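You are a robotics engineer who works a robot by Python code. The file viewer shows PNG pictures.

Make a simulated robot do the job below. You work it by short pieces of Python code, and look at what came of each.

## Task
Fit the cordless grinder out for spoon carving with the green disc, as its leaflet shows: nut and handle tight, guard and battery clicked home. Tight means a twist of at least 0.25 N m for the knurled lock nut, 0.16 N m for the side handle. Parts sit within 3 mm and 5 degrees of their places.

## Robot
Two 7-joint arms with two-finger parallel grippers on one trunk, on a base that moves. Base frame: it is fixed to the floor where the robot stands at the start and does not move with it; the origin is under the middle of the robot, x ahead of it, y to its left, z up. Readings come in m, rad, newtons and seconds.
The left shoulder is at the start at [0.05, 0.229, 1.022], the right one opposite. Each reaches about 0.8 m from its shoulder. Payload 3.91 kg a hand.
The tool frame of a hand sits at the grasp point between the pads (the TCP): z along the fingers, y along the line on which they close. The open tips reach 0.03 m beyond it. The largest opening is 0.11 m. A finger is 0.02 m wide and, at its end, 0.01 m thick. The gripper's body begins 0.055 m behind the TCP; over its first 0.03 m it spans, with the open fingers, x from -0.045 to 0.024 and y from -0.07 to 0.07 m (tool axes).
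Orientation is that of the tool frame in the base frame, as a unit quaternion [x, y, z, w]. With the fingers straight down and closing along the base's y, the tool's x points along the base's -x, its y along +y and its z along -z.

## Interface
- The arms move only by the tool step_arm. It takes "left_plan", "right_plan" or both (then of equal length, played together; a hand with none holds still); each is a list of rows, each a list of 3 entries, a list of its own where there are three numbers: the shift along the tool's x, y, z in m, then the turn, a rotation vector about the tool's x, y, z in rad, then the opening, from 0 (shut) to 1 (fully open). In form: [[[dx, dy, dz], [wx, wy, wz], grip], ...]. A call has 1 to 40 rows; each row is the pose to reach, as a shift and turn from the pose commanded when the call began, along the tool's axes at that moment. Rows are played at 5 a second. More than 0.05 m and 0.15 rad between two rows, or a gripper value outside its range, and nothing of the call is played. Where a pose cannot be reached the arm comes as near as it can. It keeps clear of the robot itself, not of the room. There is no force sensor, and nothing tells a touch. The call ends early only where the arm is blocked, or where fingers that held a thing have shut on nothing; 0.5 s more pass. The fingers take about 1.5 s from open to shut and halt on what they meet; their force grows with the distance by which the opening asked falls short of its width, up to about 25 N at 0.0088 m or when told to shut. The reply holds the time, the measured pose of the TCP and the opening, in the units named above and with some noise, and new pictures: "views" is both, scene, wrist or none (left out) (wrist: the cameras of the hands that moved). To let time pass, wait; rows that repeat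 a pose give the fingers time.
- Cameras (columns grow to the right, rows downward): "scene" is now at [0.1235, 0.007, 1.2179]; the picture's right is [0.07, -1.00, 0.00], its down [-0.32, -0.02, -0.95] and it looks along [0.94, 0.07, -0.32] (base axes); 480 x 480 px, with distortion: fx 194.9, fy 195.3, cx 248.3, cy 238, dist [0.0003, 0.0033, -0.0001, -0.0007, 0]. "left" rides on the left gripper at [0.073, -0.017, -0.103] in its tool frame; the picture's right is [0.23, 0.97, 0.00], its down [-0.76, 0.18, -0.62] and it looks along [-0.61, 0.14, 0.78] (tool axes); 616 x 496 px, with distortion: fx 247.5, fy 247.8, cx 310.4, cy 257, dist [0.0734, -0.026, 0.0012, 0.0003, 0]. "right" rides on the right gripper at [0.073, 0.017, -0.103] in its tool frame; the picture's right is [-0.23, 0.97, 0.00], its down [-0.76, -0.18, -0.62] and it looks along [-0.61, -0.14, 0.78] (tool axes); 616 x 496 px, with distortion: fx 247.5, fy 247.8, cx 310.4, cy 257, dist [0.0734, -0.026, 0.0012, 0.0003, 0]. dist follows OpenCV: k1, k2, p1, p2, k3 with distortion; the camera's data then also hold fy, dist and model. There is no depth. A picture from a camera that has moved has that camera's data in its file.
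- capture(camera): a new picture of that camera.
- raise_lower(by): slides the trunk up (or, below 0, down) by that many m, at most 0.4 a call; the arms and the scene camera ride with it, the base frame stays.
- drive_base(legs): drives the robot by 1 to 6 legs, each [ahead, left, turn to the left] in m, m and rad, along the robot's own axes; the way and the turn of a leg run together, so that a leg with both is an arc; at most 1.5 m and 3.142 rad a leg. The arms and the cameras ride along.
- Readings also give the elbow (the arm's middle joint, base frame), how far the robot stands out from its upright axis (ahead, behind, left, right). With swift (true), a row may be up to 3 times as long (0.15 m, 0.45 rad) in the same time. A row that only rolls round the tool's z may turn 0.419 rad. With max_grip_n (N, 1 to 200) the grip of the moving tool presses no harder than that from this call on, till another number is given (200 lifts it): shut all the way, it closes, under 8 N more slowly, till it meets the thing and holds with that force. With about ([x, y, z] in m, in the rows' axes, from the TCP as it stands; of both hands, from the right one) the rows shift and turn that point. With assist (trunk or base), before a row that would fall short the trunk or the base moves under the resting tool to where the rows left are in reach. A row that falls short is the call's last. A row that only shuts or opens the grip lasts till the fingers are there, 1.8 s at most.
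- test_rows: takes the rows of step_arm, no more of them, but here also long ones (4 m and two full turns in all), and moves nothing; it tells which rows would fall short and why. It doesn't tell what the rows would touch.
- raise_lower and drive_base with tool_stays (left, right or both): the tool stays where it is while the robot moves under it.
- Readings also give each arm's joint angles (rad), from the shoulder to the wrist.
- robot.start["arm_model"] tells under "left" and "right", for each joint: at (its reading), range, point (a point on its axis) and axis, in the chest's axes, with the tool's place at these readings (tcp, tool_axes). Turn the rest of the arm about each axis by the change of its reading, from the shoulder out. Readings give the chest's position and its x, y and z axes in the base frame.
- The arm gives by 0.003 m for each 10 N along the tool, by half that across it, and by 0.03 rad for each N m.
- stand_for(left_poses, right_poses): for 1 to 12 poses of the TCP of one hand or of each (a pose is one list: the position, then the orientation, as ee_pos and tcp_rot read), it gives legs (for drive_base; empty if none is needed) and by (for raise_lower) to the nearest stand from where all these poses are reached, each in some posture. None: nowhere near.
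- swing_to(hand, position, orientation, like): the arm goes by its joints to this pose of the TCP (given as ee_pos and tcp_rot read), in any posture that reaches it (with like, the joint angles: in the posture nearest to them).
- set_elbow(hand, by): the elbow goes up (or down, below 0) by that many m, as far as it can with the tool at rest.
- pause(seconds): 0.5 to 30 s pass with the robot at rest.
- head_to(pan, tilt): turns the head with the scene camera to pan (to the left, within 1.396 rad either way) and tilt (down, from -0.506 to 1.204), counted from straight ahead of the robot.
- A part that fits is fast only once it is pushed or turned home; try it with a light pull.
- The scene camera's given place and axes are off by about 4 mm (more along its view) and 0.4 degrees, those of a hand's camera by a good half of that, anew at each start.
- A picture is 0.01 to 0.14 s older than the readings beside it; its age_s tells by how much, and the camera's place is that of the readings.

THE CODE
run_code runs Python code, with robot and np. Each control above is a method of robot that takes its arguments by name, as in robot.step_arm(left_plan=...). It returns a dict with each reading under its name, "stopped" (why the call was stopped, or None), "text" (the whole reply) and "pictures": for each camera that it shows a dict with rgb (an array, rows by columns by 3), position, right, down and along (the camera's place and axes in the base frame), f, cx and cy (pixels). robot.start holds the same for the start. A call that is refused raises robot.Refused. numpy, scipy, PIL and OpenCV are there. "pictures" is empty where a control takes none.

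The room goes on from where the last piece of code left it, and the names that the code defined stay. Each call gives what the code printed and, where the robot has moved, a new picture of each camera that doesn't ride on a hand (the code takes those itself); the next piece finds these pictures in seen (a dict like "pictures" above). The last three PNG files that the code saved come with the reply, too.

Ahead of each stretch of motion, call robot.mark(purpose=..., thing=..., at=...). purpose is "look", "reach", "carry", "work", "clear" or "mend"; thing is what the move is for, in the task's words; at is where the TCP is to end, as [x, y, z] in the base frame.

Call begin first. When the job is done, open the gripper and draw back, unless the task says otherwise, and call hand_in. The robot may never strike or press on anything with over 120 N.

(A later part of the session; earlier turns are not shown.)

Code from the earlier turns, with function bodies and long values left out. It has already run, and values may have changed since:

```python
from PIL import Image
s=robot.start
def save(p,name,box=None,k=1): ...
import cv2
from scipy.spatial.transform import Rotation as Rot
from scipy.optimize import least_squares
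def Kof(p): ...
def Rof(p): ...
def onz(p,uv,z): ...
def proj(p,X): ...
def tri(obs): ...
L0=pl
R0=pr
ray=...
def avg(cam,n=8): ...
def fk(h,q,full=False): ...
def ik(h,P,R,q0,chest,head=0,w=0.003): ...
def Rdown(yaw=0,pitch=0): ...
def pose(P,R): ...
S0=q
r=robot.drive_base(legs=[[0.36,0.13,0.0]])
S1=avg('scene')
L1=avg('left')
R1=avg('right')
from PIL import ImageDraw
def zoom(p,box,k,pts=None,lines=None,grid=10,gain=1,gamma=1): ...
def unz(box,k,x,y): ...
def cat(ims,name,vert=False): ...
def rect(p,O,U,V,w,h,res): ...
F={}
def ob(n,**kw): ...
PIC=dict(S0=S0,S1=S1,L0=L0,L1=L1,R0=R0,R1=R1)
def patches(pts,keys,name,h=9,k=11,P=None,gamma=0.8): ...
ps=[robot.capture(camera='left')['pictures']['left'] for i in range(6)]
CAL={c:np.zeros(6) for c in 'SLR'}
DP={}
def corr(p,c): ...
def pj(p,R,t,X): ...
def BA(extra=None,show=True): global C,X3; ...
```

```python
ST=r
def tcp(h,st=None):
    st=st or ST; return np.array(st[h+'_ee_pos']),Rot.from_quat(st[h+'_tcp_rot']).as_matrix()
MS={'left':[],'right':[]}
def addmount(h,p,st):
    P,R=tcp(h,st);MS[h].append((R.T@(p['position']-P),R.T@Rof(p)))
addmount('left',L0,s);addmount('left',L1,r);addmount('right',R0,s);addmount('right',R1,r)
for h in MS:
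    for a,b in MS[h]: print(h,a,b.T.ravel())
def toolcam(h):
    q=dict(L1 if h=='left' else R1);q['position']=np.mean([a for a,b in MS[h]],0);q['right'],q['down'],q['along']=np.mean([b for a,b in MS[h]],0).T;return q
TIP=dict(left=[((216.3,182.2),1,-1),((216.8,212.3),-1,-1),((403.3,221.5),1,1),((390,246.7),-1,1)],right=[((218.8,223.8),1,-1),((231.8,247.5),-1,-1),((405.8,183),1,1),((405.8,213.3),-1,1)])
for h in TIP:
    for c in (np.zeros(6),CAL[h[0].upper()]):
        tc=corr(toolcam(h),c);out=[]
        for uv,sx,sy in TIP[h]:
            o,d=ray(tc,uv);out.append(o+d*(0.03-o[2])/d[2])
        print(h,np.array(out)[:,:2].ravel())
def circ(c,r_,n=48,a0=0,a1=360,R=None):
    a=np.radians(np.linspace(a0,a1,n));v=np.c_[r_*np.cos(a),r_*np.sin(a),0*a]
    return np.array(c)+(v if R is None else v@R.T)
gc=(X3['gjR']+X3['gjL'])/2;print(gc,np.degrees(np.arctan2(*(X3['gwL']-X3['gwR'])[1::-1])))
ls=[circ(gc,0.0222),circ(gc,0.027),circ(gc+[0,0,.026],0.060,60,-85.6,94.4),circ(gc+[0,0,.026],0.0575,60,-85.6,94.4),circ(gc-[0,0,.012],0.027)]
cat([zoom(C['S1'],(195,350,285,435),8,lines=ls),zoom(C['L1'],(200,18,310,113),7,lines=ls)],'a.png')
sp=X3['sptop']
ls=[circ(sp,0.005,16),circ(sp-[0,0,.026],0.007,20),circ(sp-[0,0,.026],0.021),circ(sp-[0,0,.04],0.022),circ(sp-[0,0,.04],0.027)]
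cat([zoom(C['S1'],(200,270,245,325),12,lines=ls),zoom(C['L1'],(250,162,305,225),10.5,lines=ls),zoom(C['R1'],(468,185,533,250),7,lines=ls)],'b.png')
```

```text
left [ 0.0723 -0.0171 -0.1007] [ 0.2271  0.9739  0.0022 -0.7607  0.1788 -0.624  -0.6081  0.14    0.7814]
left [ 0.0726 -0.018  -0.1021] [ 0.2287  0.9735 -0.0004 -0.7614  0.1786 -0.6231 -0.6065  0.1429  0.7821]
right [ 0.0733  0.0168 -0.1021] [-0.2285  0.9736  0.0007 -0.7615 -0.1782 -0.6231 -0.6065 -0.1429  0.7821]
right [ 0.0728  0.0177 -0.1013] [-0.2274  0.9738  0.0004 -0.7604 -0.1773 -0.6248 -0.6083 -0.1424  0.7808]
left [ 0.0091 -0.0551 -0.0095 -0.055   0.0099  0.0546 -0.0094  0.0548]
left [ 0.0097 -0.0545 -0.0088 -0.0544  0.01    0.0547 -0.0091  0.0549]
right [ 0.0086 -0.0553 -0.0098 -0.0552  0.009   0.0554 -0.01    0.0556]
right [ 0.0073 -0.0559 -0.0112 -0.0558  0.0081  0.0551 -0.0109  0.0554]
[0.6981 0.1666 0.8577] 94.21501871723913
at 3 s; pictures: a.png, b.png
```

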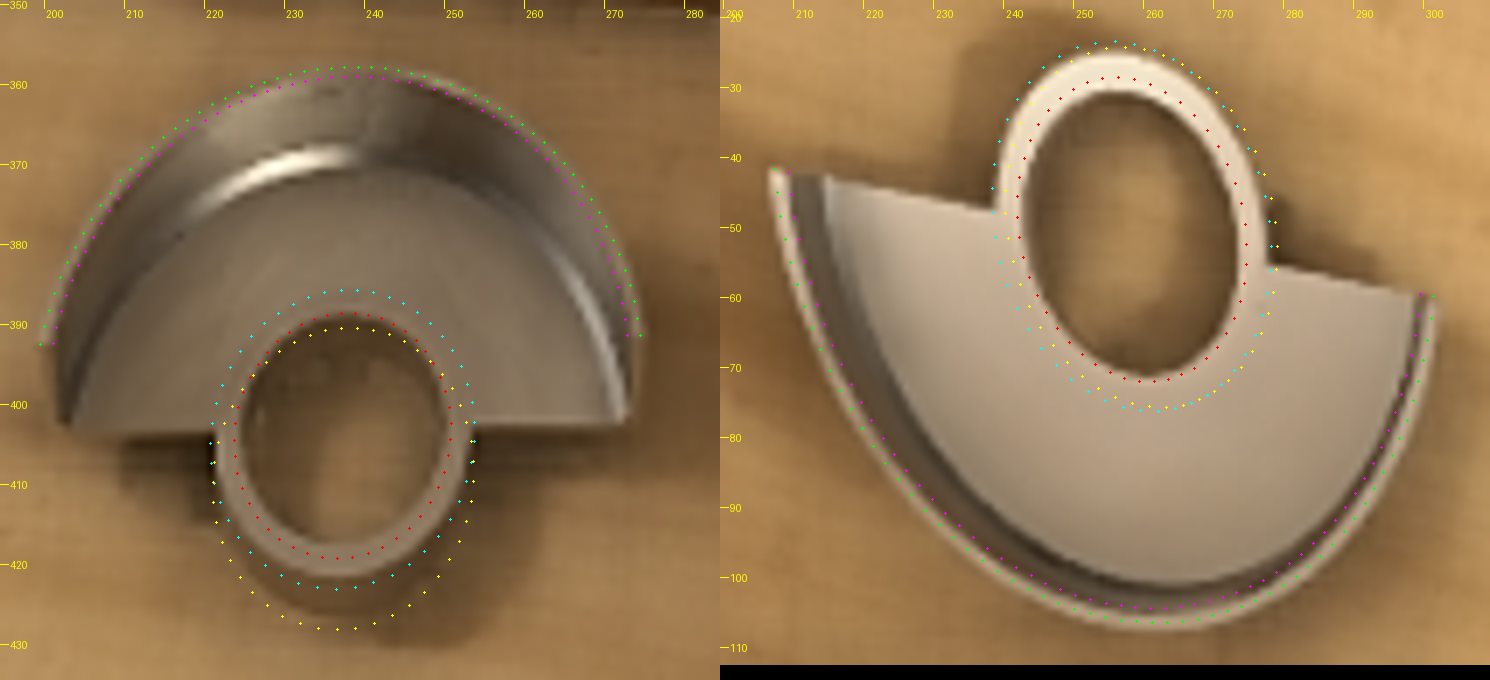

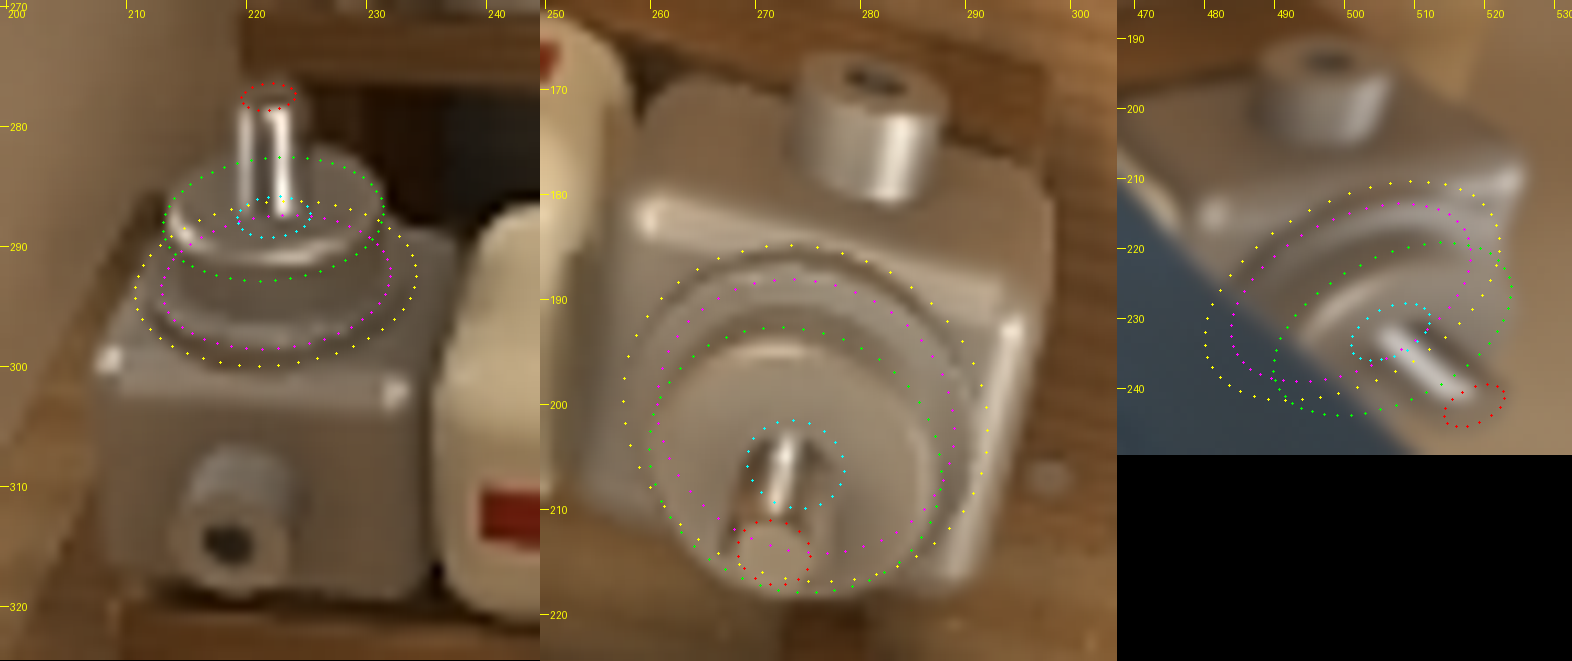

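```python
from scipy.spatial.transform import Slerp
from scipy.ndimage import gaussian_filter1d
GR={'left':1.0,'right':1.0}
def show(r,h=None):
    print('stopped:',r['stopped'],'t',r.get('clock'),'chest',r.get('chest position'))
    for k in ([h] if h else ['left','right']):
        P,R=tcp(k,r);e=Rot.from_matrix(R@Rdown().T).as_euler('ZYX',degrees=True)
        print(k,P,'ypr',np.round(e,2),'open',r[k+'_opening'],'q',r[k+'_joint angles'],'elb',r[k+'_elbow'])
def rows_for(h,wps,v=0.04,w=0.13,vend=0.012,base=None,rnd=0.5,acc=0.4):
    # wps: list of (P,R,grip); smooth path through them, eased at both ends
    P0,R0_=base or tcp(h)
    Ps=[P0];Rs=[R0_];gs=[GR[h]]
    for a,b,g in wps:
        Ps.append(np.array(Ps[-1] if a is None else a,float));Rs.append(Rs[-1] if b is None else b);gs.append(gs[-1] if g is None else g)
    seg=[max(np.linalg.norm(Ps[i+1]-Ps[i])/v,Rot.from_matrix(Rs[i].T@Rs[i+1]).magnitude()/w,1e-2) for i in range(len(Ps)-1)]
    u=np.r_[0,np.cumsum(seg)];N=600;uu=np.linspace(0,u[-1],N)
    PP=np.array([np.interp(uu,u,np.array(Ps)[:,i]) for i in range(3)]).T
    Q=Slerp(u,Rot.from_matrix(Rs))(np.clip(uu,0,u[-1])).as_quat()
    for i in range(1,N):
        if Q[i]@Q[i-1]<0: Q[i]*=-1
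    if len(wps)>1 and rnd:
        sg=rnd/u[-1]*N
        sm=lambda A:gaussian_filter1d(np.r_[2*A[0]-A[:0:-1],A,2*A[-1]-A[-2::-1]],sg,axis=0)[N-1:2*N-1]
        PP=sm(PP);Q=sm(Q)
    G=np.interp(uu,u,gs)
    sp_=np.minimum(1,np.minimum(np.sqrt(0.04+2*acc*uu),np.sqrt((0.4*vend/v)**2+1.2*acc*(u[-1]-uu))))
    t=np.r_[0,np.cumsum(np.diff(uu)/((sp_[1:]+sp_[:-1])/2))];n=max(1,int(np.ceil(t[-1])))
    ii=np.clip(np.searchsorted(t,np.linspace(0,t[-1],n+1)[1:]),0,N-1);ii[-1]=N-1
    return [[(R0_.T@(PP[i]-P0)).tolist(),Rot.from_matrix(R0_.T@Rot.from_quat(Q[i]).as_matrix()).as_rotvec().tolist(),float(np.clip(G[i],0,1))] for i in ii]
def play(h,rows,**kw):
    global ST
    r=robot.step_arm(**{h+'_plan':rows},**kw);ST=r;GR[h]=rows[-1][2];show(r,h)
    if r['stopped']: print(r['text'][:500])
    return r
def go(h,wps,kw={},**k): return play(h,rows_for(h,wps,**k),**kw)
def test(h,wps,**k):
    rows=rows_for(h,wps,**k);print(len(rows),'rows:',robot.test_rows(**{h+'_plan':rows})['text'])
STS={'L0':s,'R0':s,'L1':r,'R1':r}
def snap(key):
    cam=dict(S='scene',L='left',R='right')[key[0]];p=avg(cam);PIC[key]=p;STS[key]=ST
    if cam!='scene': addmount(cam,p,ST)
    C[key]=corr(p,CAL[key[0]]);return C[key]
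robot.mark(purpose='reach',thing='guard',at=[0.758,0.171,0.89])
ST=robot.raise_lower(by=0.15,tool_stays='both');show(ST)
robot.mark(purpose='look',thing='cordless grinder and its parts',at=list(ST['left_ee_pos']))
ST=robot.head_to(pan=-0.15,tilt=0.85);show(ST)
for k in 'SLR': snap(k+'2')
save(C['S2'],'a.png',None,2.5)
gc=np.array([0.6988,0.1666,0.858]);ga=4.2
gp=gc+0.0595*np.array([np.cos(np.radians(ga)),np.sin(np.radians(ga)),0])
test('left',[([gp[0],gp[1],0.94],Rdown(94.2),0.3),([gp[0],gp[1],0.89],None,None),([gp[0],gp[1],1.0],None,None),([0.864,0.16,1.05],Rdown(-3),None),([0.864,0.16,.995],None,None)],v=.1,w=.3)
```

```text
stopped: None t 5.5 chest [0.3599, 0.128, 1.1715]
left [0.7568 0.254  1.2071] ypr [-0.69 -0.   -0.11] open 0.1101 q [2.372, 0.59, -1.864, 1.74, -0.901, 1.649, -2.063] elb [0.6033, 0.509, 1.3604]
right [ 0.6769 -0.0255  1.1704] ypr [-0.69  0.    0.  ] open 0.1099 q [2.236, 0.785, -1.63, 2.1, -0.956, 1.686, -1.806] elb [0.5903, -0.3089, 1.3138]
stopped: None t 6.8 chest [0.3599, 0.128, 1.1715]
left [0.7562 0.2546 1.2071] ypr [-0.69 -0.   -0.11] open 0.1101 q [2.374, 0.59, -1.864, 1.738, -0.901, 1.649, -2.063] elb [0.6033, 0.509, 1.3604]
right [ 0.6769 -0.0254  1.1713] ypr [-0.69  0.    0.  ] open 0.1099 q [2.236, 0.785, -1.63, 2.098, -0.955, 1.688, -1.806] elb [0.5879, -0.3079, 1.3146]
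17 rows: every row is in reach
at 7 s; pictures: scene, a.png
```

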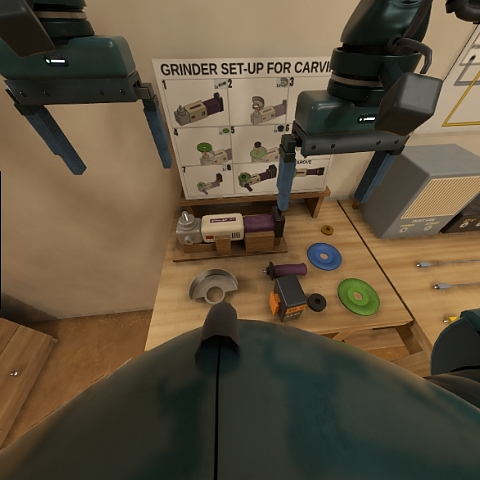

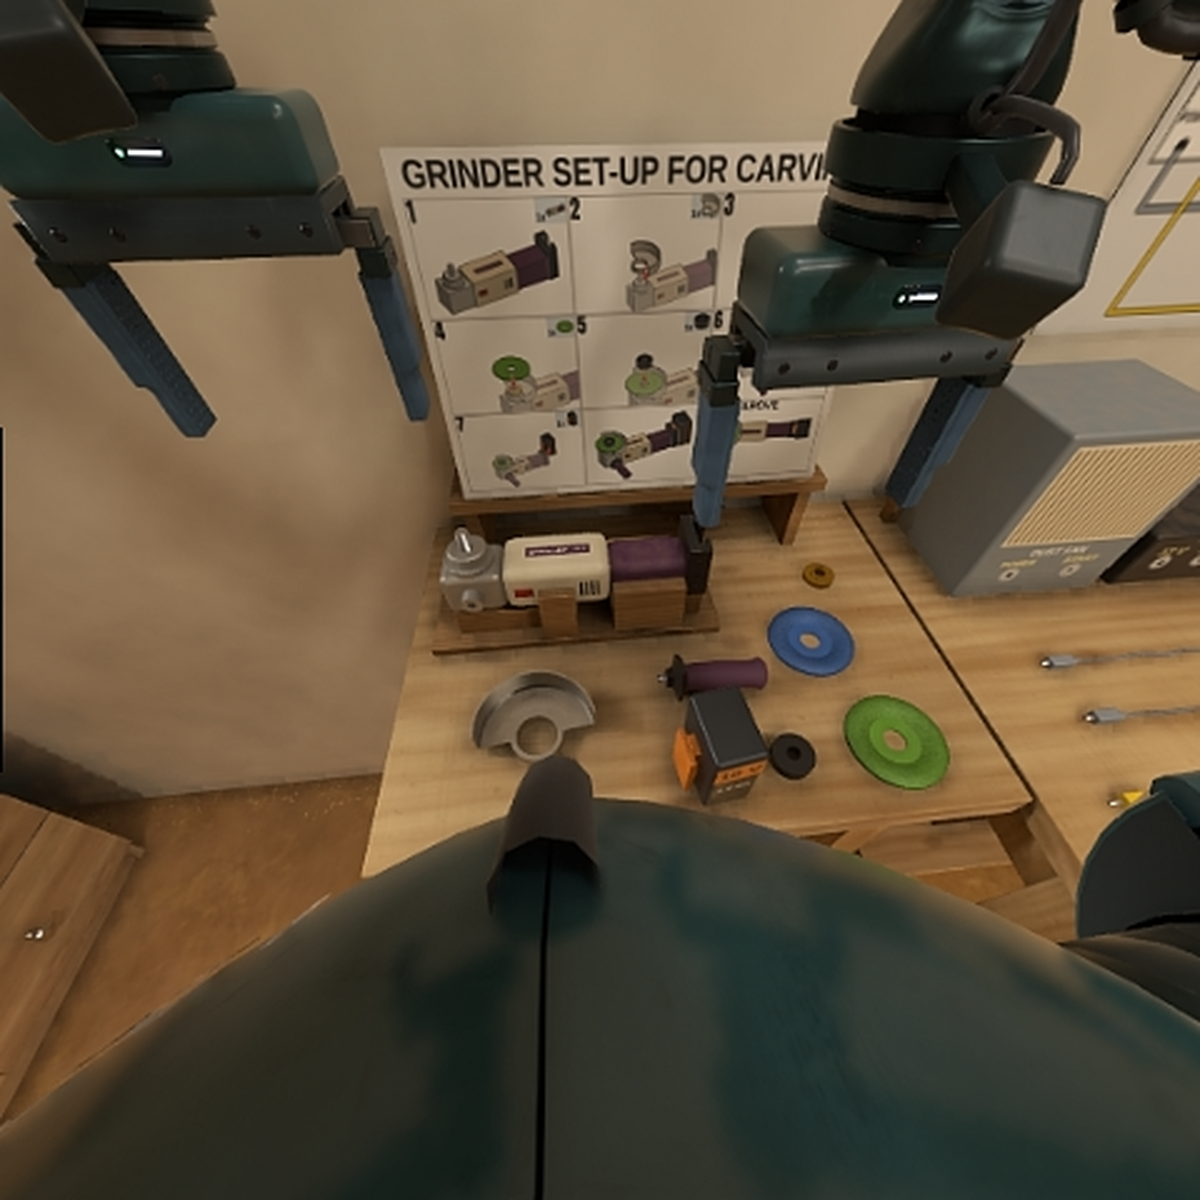

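```python
robot.mark(purpose='reach',thing='guard',at=[float(gp[0]),float(gp[1]),0.891])
go('left',[([gp[0],gp[1],0.99],Rdown(94.2),0.27),([gp[0],gp[1],0.945],None,None)])
snap('L3');snap('S3');snap('R3')
ls=[circ(gc,0.021),circ(gc,0.026),circ(gc+[0,0,.026],0.061,60,-85.8,94.2),circ(gc+[0,0,.026],0.058,60,-85.8,94.2),list(X3.values())]
zoom(C['L3'],(0,0,616,400),2.4,lines=ls,grid=50).save('a.png')
patches({n:X3[n] for n in ['gjR','gjL','gwL','gwR','hole','sptop']},['S2','L3','R3','L2'],'b.png')
patches({n:X3[n] for n in ['crL','crR','green','blue','tR','sFR']},['S2','L3','R3','L2'],'c.png')
```

```text
stopped: None t 10.6 chest [0.3599, 0.1281, 1.1716]
left [0.7588 0.169  0.9458] ypr [94.3  -0.16 -0.17] open 0.0305 q [2.086, 0.206, -2.279, 1.869, -1.164, 0.916, -0.145] elb [0.688, 0.4014, 1.3131]
at 11 s; pictures: scene, a.png, b.png, c.png
```

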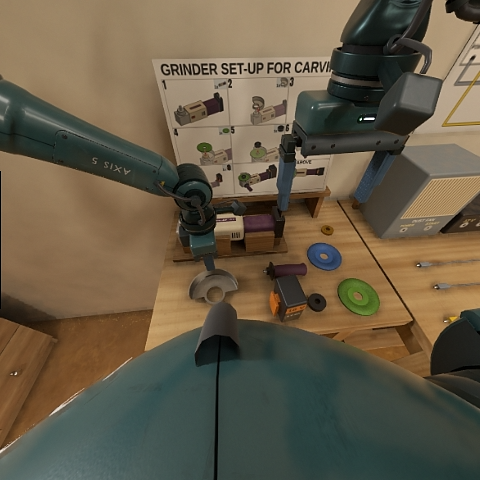

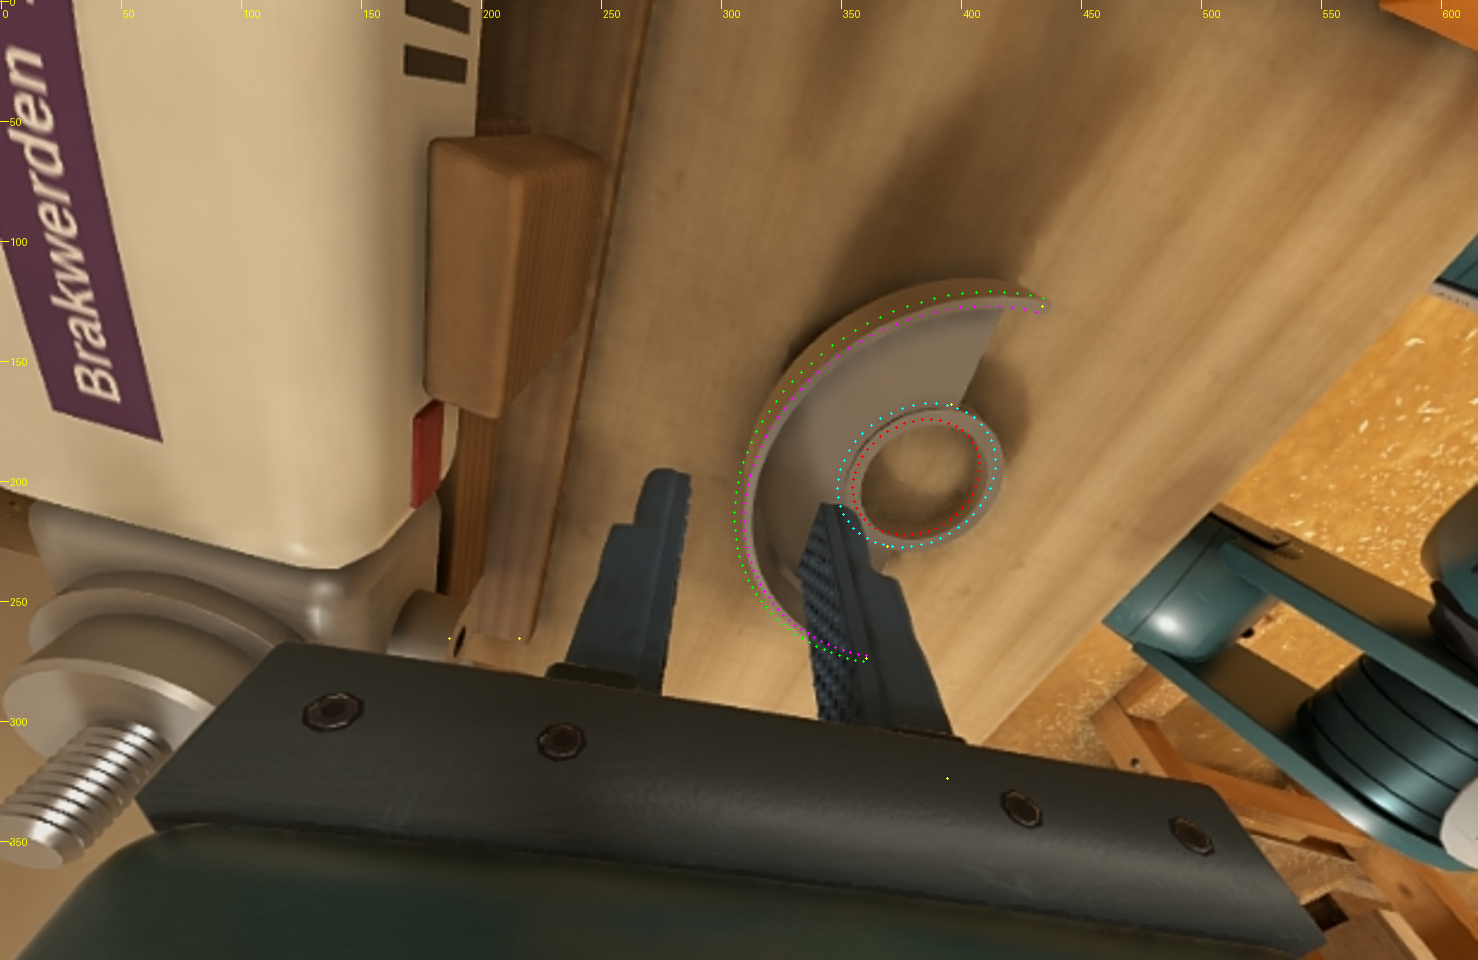

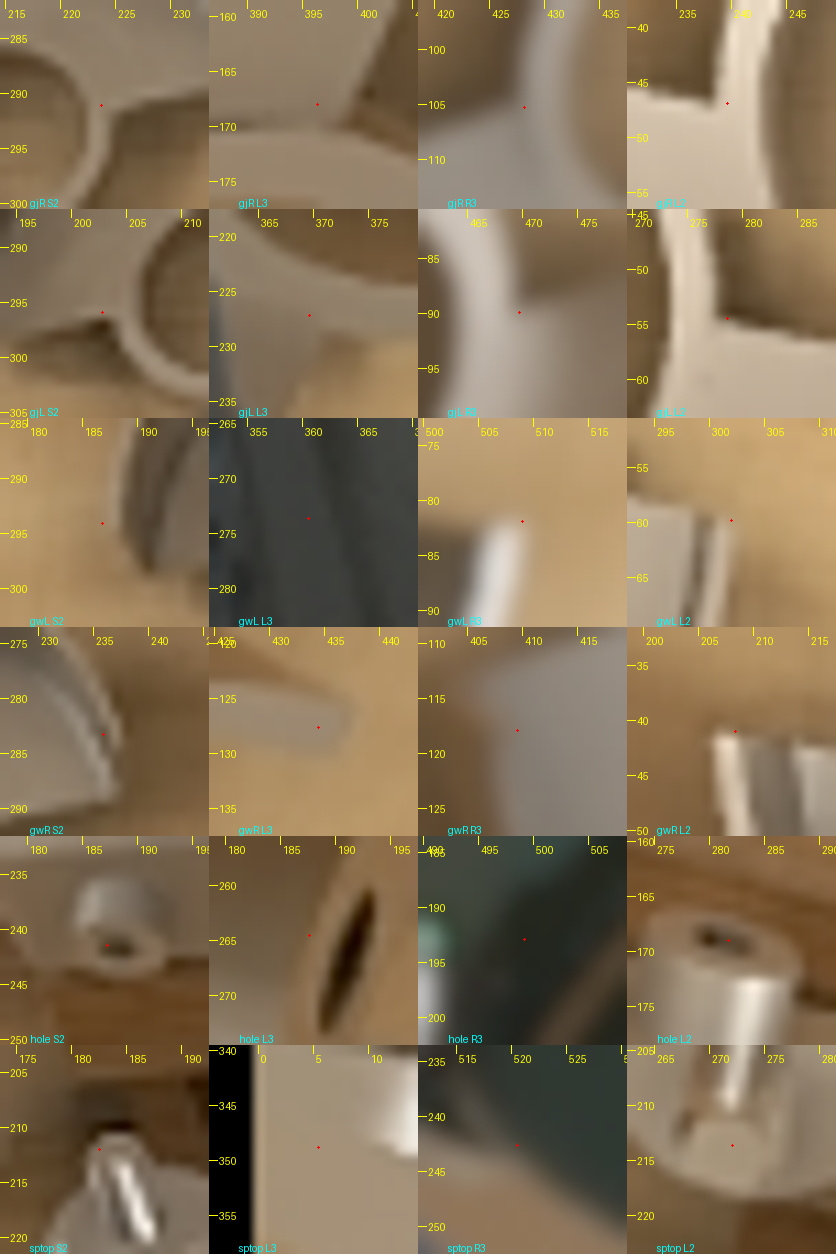

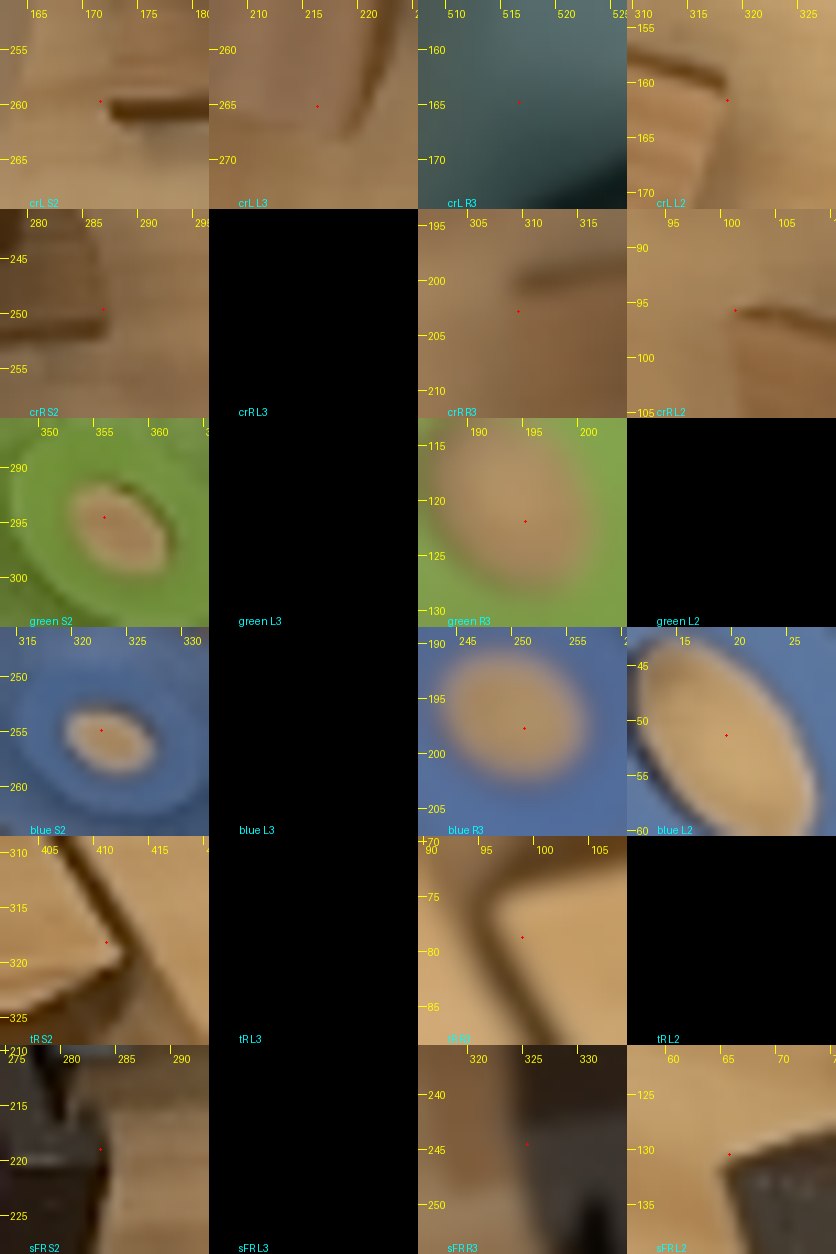

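```python
ob('gjR',S2=(224.4,291.6),L3=(398.6,170.2),L2=(237.5,47.0))
ob('gjL',S2=(203.8,296.6),L3=(370.7,229.0),L2=(277.3,54.8))
ob('gwR',L3=(436.7,128.3),L2=(207.4,41.0))
ob('hole',S2=(188,241.7),L3=(191,266.8),L2=(281,168.8))
ob('sptop',S2=(184,212),L2=(271.0,214))
ob('crL',S2=(172.4,259.5),L3=(218.7,268),L2=(318.4,161.2))
ob('crR',S2=(287.6,250.2),L2=(100.7,96.3),R3=(309,201.7))
ob('green',S2=(357.7,295.5),R3=(194,120))
ob('blue',S2=(323.6,255.7),R3=(250.3,196.5),L2=(19.4,51.8))
ob('tR',S2=(413.2,319.4),R3=(96.4,75.6))
ob('sFR',L2=(65,131))
def BA(extra=None,show=True,only=None):
    global C,X3
    names=[n for n in F if len(F[n])>1];keys=sorted({k for n in names for k in F[n]})
    X0=np.array([tri([(PIC[k],v) for k,v in F[n].items()])[0] for n in names])
    idx={k:[i for i,n in enumerate(names) if k in F[n]] for k in keys};uv={k:np.array([F[names[i]][k] for i in idx[k]]) for k in keys}
    Rk={k:Rof(PIC[k]) for k in keys};TC={h:toolcam(h) for h in TIP};RT={h:Rof(TC[h]) for h in TIP}
    sig=dict(S=np.r_[.0025,.0025,.004,[.004]*3],L=np.r_[.0013,.0013,.002,[.0025]*3],R=np.r_[.0013,.0013,.002,[.0025]*3]);sp=np.r_[[.0006]*3,[.0013]*3]
    def unp(x): return {c:x[6*i:6*i+6] for i,c in enumerate('SLR')},x[18:18+6*len(keys)].reshape(-1,6),x[18+6*len(keys):].reshape(-1,3)
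    def f(x):
        cal,dp,X=unp(x);o=[cal[c]/sig[c] for c in 'SLR']+[(dp/sp).ravel()]
        for j,k in enumerate(keys):
            c=cal[k[0]]+dp[j];R=Rk[k]
            o.append(((pj(PIC[k],R@cv2.Rodrigues(c[3:])[0],PIC[k]['position']+R@c[:3],X[idx[k]])-uv[k])/0.4).ravel())
        for h in TIP:
            c=cal[h[0].upper()];R=RT[h]
            o.append(((pj(TC[h],R@cv2.Rodrigues(c[3:])[0],TC[h]['position']+R@c[:3],np.array([[a*.0095,b*.055,.03] for _,a,b in TIP[h]]))-np.array([a for a,_,_ in TIP[h]]))/1.0).ravel())
        if extra: o.append(extra(cal,dict(zip(names,X))))
        return np.concatenate(o)
    sol=least_squares(f,np.r_[np.zeros(18+6*len(keys)),X0.ravel()],x_scale=1e-3,loss='soft_l1',f_scale=2,max_nfev=25)
    cal,dp,X=unp(sol.x);CAL.update(cal);DP.update(dict(zip(keys,dp)))
    C={k:corr(PIC[k],CAL[k[0]]+DP.get(k,0)) for k in PIC};X3=dict(zip(names,X))
    sd=np.sqrt(np.diag(np.linalg.inv(sol.jac.T@sol.jac)))
    for i,c in enumerate('SLR'): print(c,np.round(CAL[c]*1000,1),'+-',np.round(sd[6*i:6*i+6]*1000,1))
    if show:
        for n in only or names: print(n,X3[n],' '.join(f"{k}:{np.linalg.norm(proj(C[k],X3[n])[0]-v):.1f}" for k,v in F[n].items()))
BA()
for k in DP: print(k,np.round(DP[k]*1000,1))
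for h in MS: print(h,np.array([a for a,b in MS[h]]))
def TCAM(h): return corr(toolcam(h),CAL[h[0].upper()])
for uv in [(115,267),(505,327)]: print(onz(TCAM('left'),uv,-0.055))
sp=X3['sptop']
ls=[circ(sp,0.005,16),circ(sp-[0,0,.024],0.007,20),circ(sp-[0,0,.024],0.019),circ(sp-[0,0,.037],0.020),circ(sp-[0,0,.037],0.025)]
zoom(C['L3'],(0,215,160,375),7,lines=ls).save('a.png')
```

```text
S [-2.4  0.1  0.3 -0.3 -0.6 -1. ] +- [1.2 1.3 0.9 2.5 2.  1.9]
L [ 0.3 -0.  -0.   1.5 -0.3  4.5] +- [0.4 0.4 0.6 1.7 1.6 1.7]
R [-1.2 -0.5 -0.1 -0.8  6.4 -0.8] +- [0.5 0.4 0.6 1.8 1.9 1.5]
gjR [0.6986 0.1402 0.8592] S1:0.2 L1:0.2 R1:0.1 L0:0.2 S2:0.3 L3:0.2 L2:0.8
gjL [0.6947 0.1932 0.8584] S1:0.3 L1:0.3 R1:0.6 L0:0.7 S2:0.4 L3:0.5 L2:0.4
gwL [0.6925 0.2261 0.8843] S1:0.5 L1:0.3 R1:0.2
gwR [0.7012 0.1071 0.8846] S1:0.4 L1:0.3 L3:0.3 L2:0.4
hole [0.8237 0.2213 0.9235] S1:0.3 L1:0.1 R1:0.4 S0:0.1 S2:0.3 L3:0.2 L2:0.0
sptop [0.8656 0.2191 0.9912] S1:0.3 L1:0.3 R1:0.9 S2:0.3 L2:0.3
green [ 0.6388 -0.1939  0.8488] S0:0.2 L0:0.5 R0:0.4 R1:0.4 S2:0.3 R3:0.1
blue [ 0.7704 -0.1596  0.85  ] S0:0.1 S1:0.3 L1:0.1 R1:0.3 S2:0.1 R3:0.1 L2:0.5
crL [0.8204 0.2809 0.8578] S0:0.2 S1:0.1 L1:0.5 R1:0.9 S2:0.5 L3:0.2 L2:0.4
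crR [ 0.802  -0.0575  0.8574] S1:0.2 L1:0.3 R1:0.0 S2:0.3 L2:0.1 R3:0.1
tR [ 0.5632 -0.2933  0.8469] S0:0.2 L0:0.5 R0:0.3 R1:0.1 S2:0.3 R3:0.1
tL [0.5959 0.3231 0.8467] S0:0.2 L0:0.2 R0:0.1
sFR [ 0.8218 -0.0378  0.9675] L1:0.2 S1:0.0 R1:0.3 L2:0.1
sFL [ 0.8238 -0.0141  0.9654] L1:0.1 S1:0.2 R1:0.1
sBL [ 0.8823 -0.0169  0.9669] L1:0.2 S1:0.5
sBR [ 0.8809 -0.0406  0.9676] L1:0.0 S1:0.1
L0 [ 0.2  0.3 -0.2 -0.6  0.   0.4]
L1 [-0.4 -0.7  0.4  0.5  0.1  0.8]
R0 [ 0.2  0.1 -0.  -0.4  0.5 -0.1]
R1 [-0.2  0.3 -0.3 -0.   0.7 -0.3]
S0 [-0.   0.  -0.  -0.2 -0.2 -0.2]
S1 [-0.1  0.  -0.3 -0.3  0.4  0.2]
L2 [ 0.4 -0.1 -0.3  0.6  0.  -0.2]
L3 [-0.4 -0.3 -0.1  0.4 -0.3 -0. ]
R3 [-0.1  0.   0.1 -0.1 -0.   0. ]
S2 [ 0.  -0.   0.4  0.4 -0.3 -0.2]
left [[ 0.0723 -0.0171 -0.1007]
 [ 0.0726 -0.018  -0.1021]
 [ 0.0711 -0.0195 -0.1026]
 [ 0.0733 -0.0168 -0.1017]]
right [[ 0.0733  0.0168 -0.1021]
 [ 0.0728  0.0177 -0.1013]
 [ 0.0733  0.0169 -0.102 ]
 [ 0.0732  0.017  -0.102 ]]
[ 0.0229 -0.0542 -0.055 ]
[ 0.0233  0.0532 -0.055 ]
at 11 s; pictures: a.png
```

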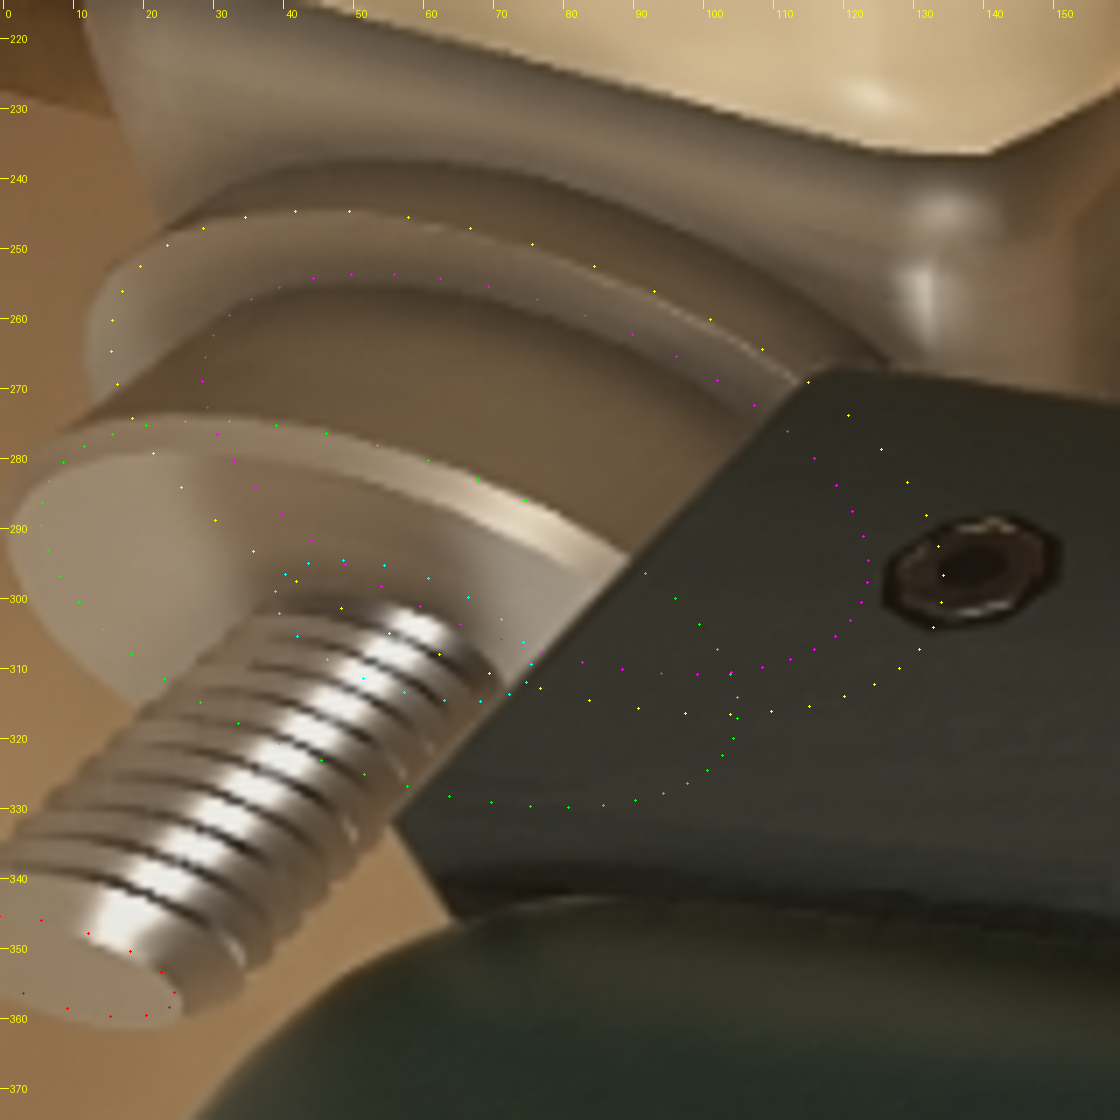

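```python
MOUNT={'left':(np.array([0.0729,-0.0172,-0.1018]),np.array([[.2283,.9736,0],[-.7612,.1785,-.6235],[-.6070,.1423,.7818]]).T),
       'right':(np.array([0.0729,0.0172,-0.1018]),np.array([[-.2283,.9736,0],[-.7612,-.1785,-.6235],[-.6070,-.1423,.7818]]).T)}
def toolcam(h):
    q=dict(L1 if h=='left' else R1);q['position']=MOUNT[h][0];q['right'],q['down'],q['along']=MOUNT[h][1].T;return q
def meas(h,key=None):
    st=STS[key] if key else ST
    p=PIC[key] if key else robot.capture(camera=h)['pictures'][h]
    P,R=tcp(h,st);R2=Rof(p)@MOUNT[h][1].T;Rm=Rot.from_matrix([R,R2]).mean().as_matrix()
    return (P+p['position']-Rm@MOUNT[h][0])/2,Rm
CMD={h:meas(h) for h in ['left','right']}
def sync(h,a=0.5):
    P,R=meas(h);P0,R0_=CMD[h]
    CMD[h]=(P0+a*(P-P0),Rot.from_rotvec(a*Rot.from_matrix(R@R0_.T).as_rotvec()).as_matrix()@R0_)
def err(h):
    P,R=meas(h);P0,R0_=CMD[h];e=np.r_[(P-P0)*1000,Rot.from_matrix(R@R0_.T).as_rotvec()*1000]
    print('  meas-cmd mm',np.round(e[:3],1),'mrad',np.round(e[3:],1));return e
def go(h,wps,kw={},tail=[],**k):
    rows=rows_for(h,wps,base=CMD[h],**k) if wps else []
    last=rows[-1] if rows else [[0,0,0],[0,0,0],GR[h]]
    rows=rows+[[last[0],last[1],g] for g in tail]
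    r=play(h,rows,**kw);P0,R0_=CMD[h]
    CMD[h]=(P0+R0_@np.array(rows[-1][0]),R0_@Rot.from_rotvec(rows[-1][1]).as_matrix())
    r['err']=err(h);return r
def test(h,wps,**k):
    rows=rows_for(h,wps,base=CMD[h],**k);print(len(rows),'rows:',robot.test_rows(**{h+'_plan':rows})['text'])
def mark(pu,th,at): robot.mark(purpose=pu,thing=th,at=[float(x) for x in at])
gp=np.array([0.7565,0.1711,0.893])
mark('reach','guard',gp)
r=go('left',[(gp+[0,0,.03],Rdown(94.2),None),(gp,None,None)],v=0.02,tail=[0.0])
print(r['text'])
snap('L4')
save(C['L4'],'a.png',(0,0,616,400),2.4)
```

```text
stopped: None t 12.7 chest [0.3588, 0.1281, 1.173]
left [0.7563 0.1727 0.8905] ypr [94.3  -0.18  0.48] open 0.0 q [1.902, 0.23, -2.26, 1.838, -1.356, 0.92, -0.066] elb [0.7026, 0.4075, 1.2628]
  meas-cmd mm [-0.4  1.5 -2. ] mrad [2.  7.6 1.3]
clock: 12.7
left_ee_pos: [0.7563, 0.1727, 0.8905]
left_tcp_rot: [0.733, -0.68, -0.004, 0.002]
left_opening: 0.0
left_joint angles: [1.902, 0.23, -2.26, 1.838, -1.356, 0.92, -0.066]
left_elbow: [0.7026, 0.4075, 1.2628]
right_ee_pos: [0.6769, -0.0254, 1.1715]
right_tcp_rot: [0.006, 1.0, 0.0, 0.0]
right_opening: 0.1099
right_joint angles: [2.236, 0.785, -1.63, 2.1, -0.956, 1.686, -1.805]
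right_elbow: [0.5897, -0.3105, 1.315]
left joints allow a turn about the tool's z of: [2.967, -3.142]
trunk travel left (down, up): [-0.392, 0.111]
robot x, y, heading: [0.3602, 0.1262, -0.013]
stands out: [0.455, 0.295, 0.349, 0.494]
chest position: [0.3588, 0.1281, 1.173]
chest axes: [[0.9999, -0.012, 0.0], [0.012, 0.9999, 0.0], [0.0, 0.0, 1.0]]
head pan, tilt: [-0.15, 0.852]
at 13 s; pictures: scene, a.png
```

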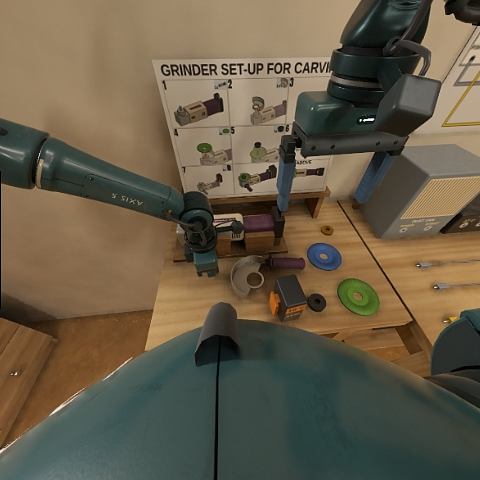

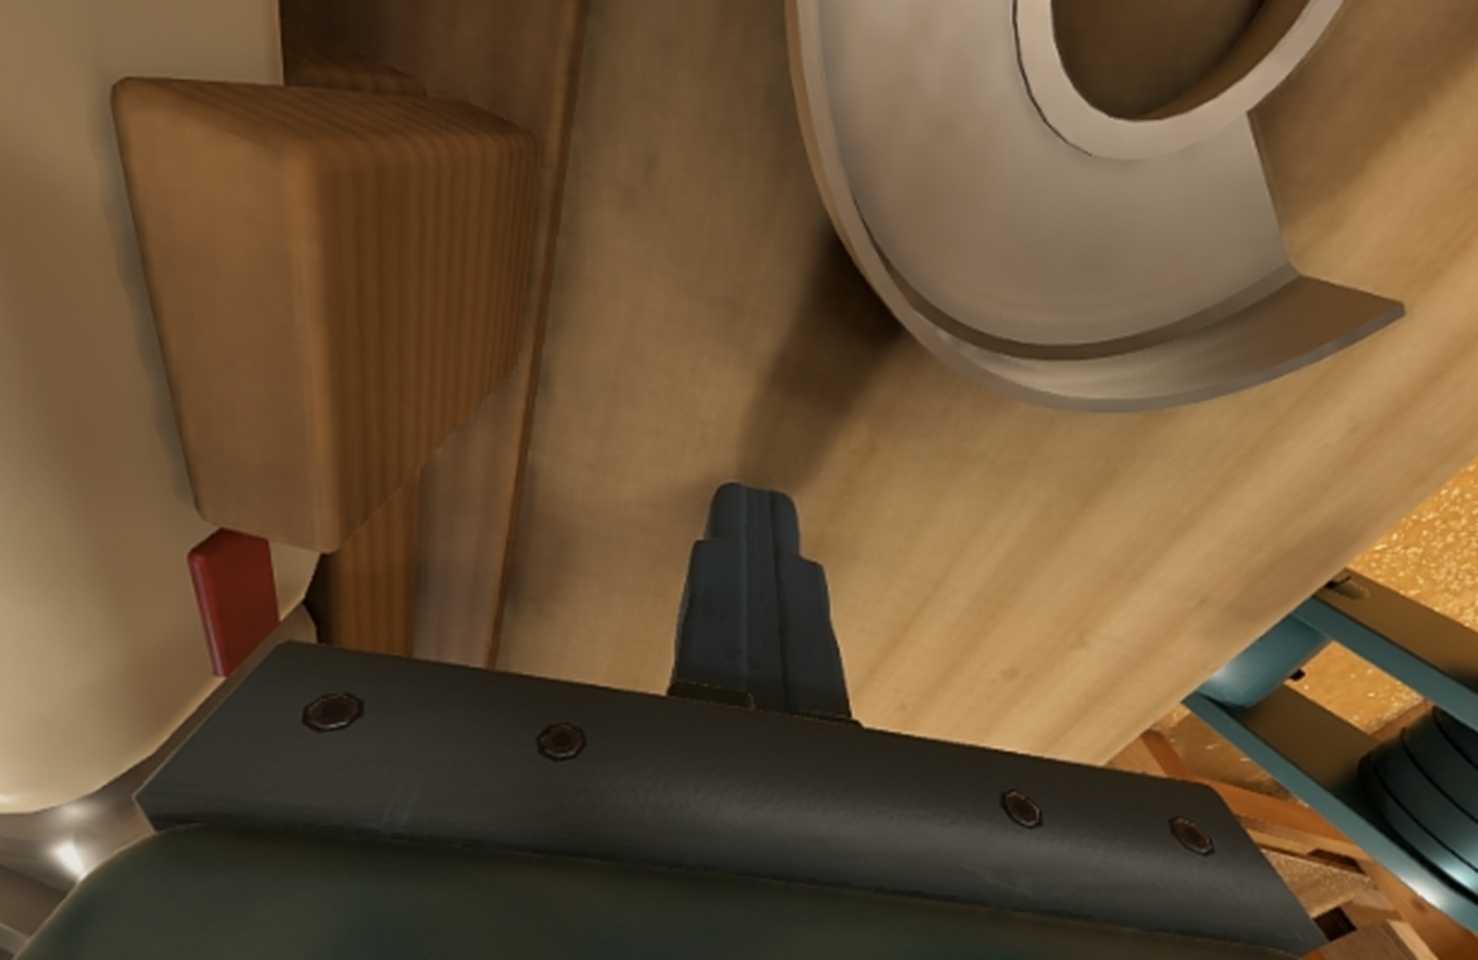

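```python
snap('S4');snap('R4')
cat([zoom(C['S3'],(170,200,340,330),4.4,grid=20),zoom(C['S4'],(170,200,340,330),4.4,grid=20)],'a.png')
cat([zoom(C['R3'],(230,40,480,240),3,grid=20),zoom(C['R4'],(230,40,480,240),3,grid=20)],'b.png')
cat([zoom(C['R4'],(320,90,430,190),7),zoom(C['S4'],(222,245,282,305),11.5)],'c.png')
for uv,z in [((520,46),0.859),((583,128),0.885),((540,113),0.862)]: print(onz(C['L4'],uv,z))
```

```text
[0.6978 0.0746 0.859 ]
[0.6714 0.0922 0.885 ]
[0.6726 0.0912 0.862 ]
at 13 s; pictures: a.png, b.png, c.png
```

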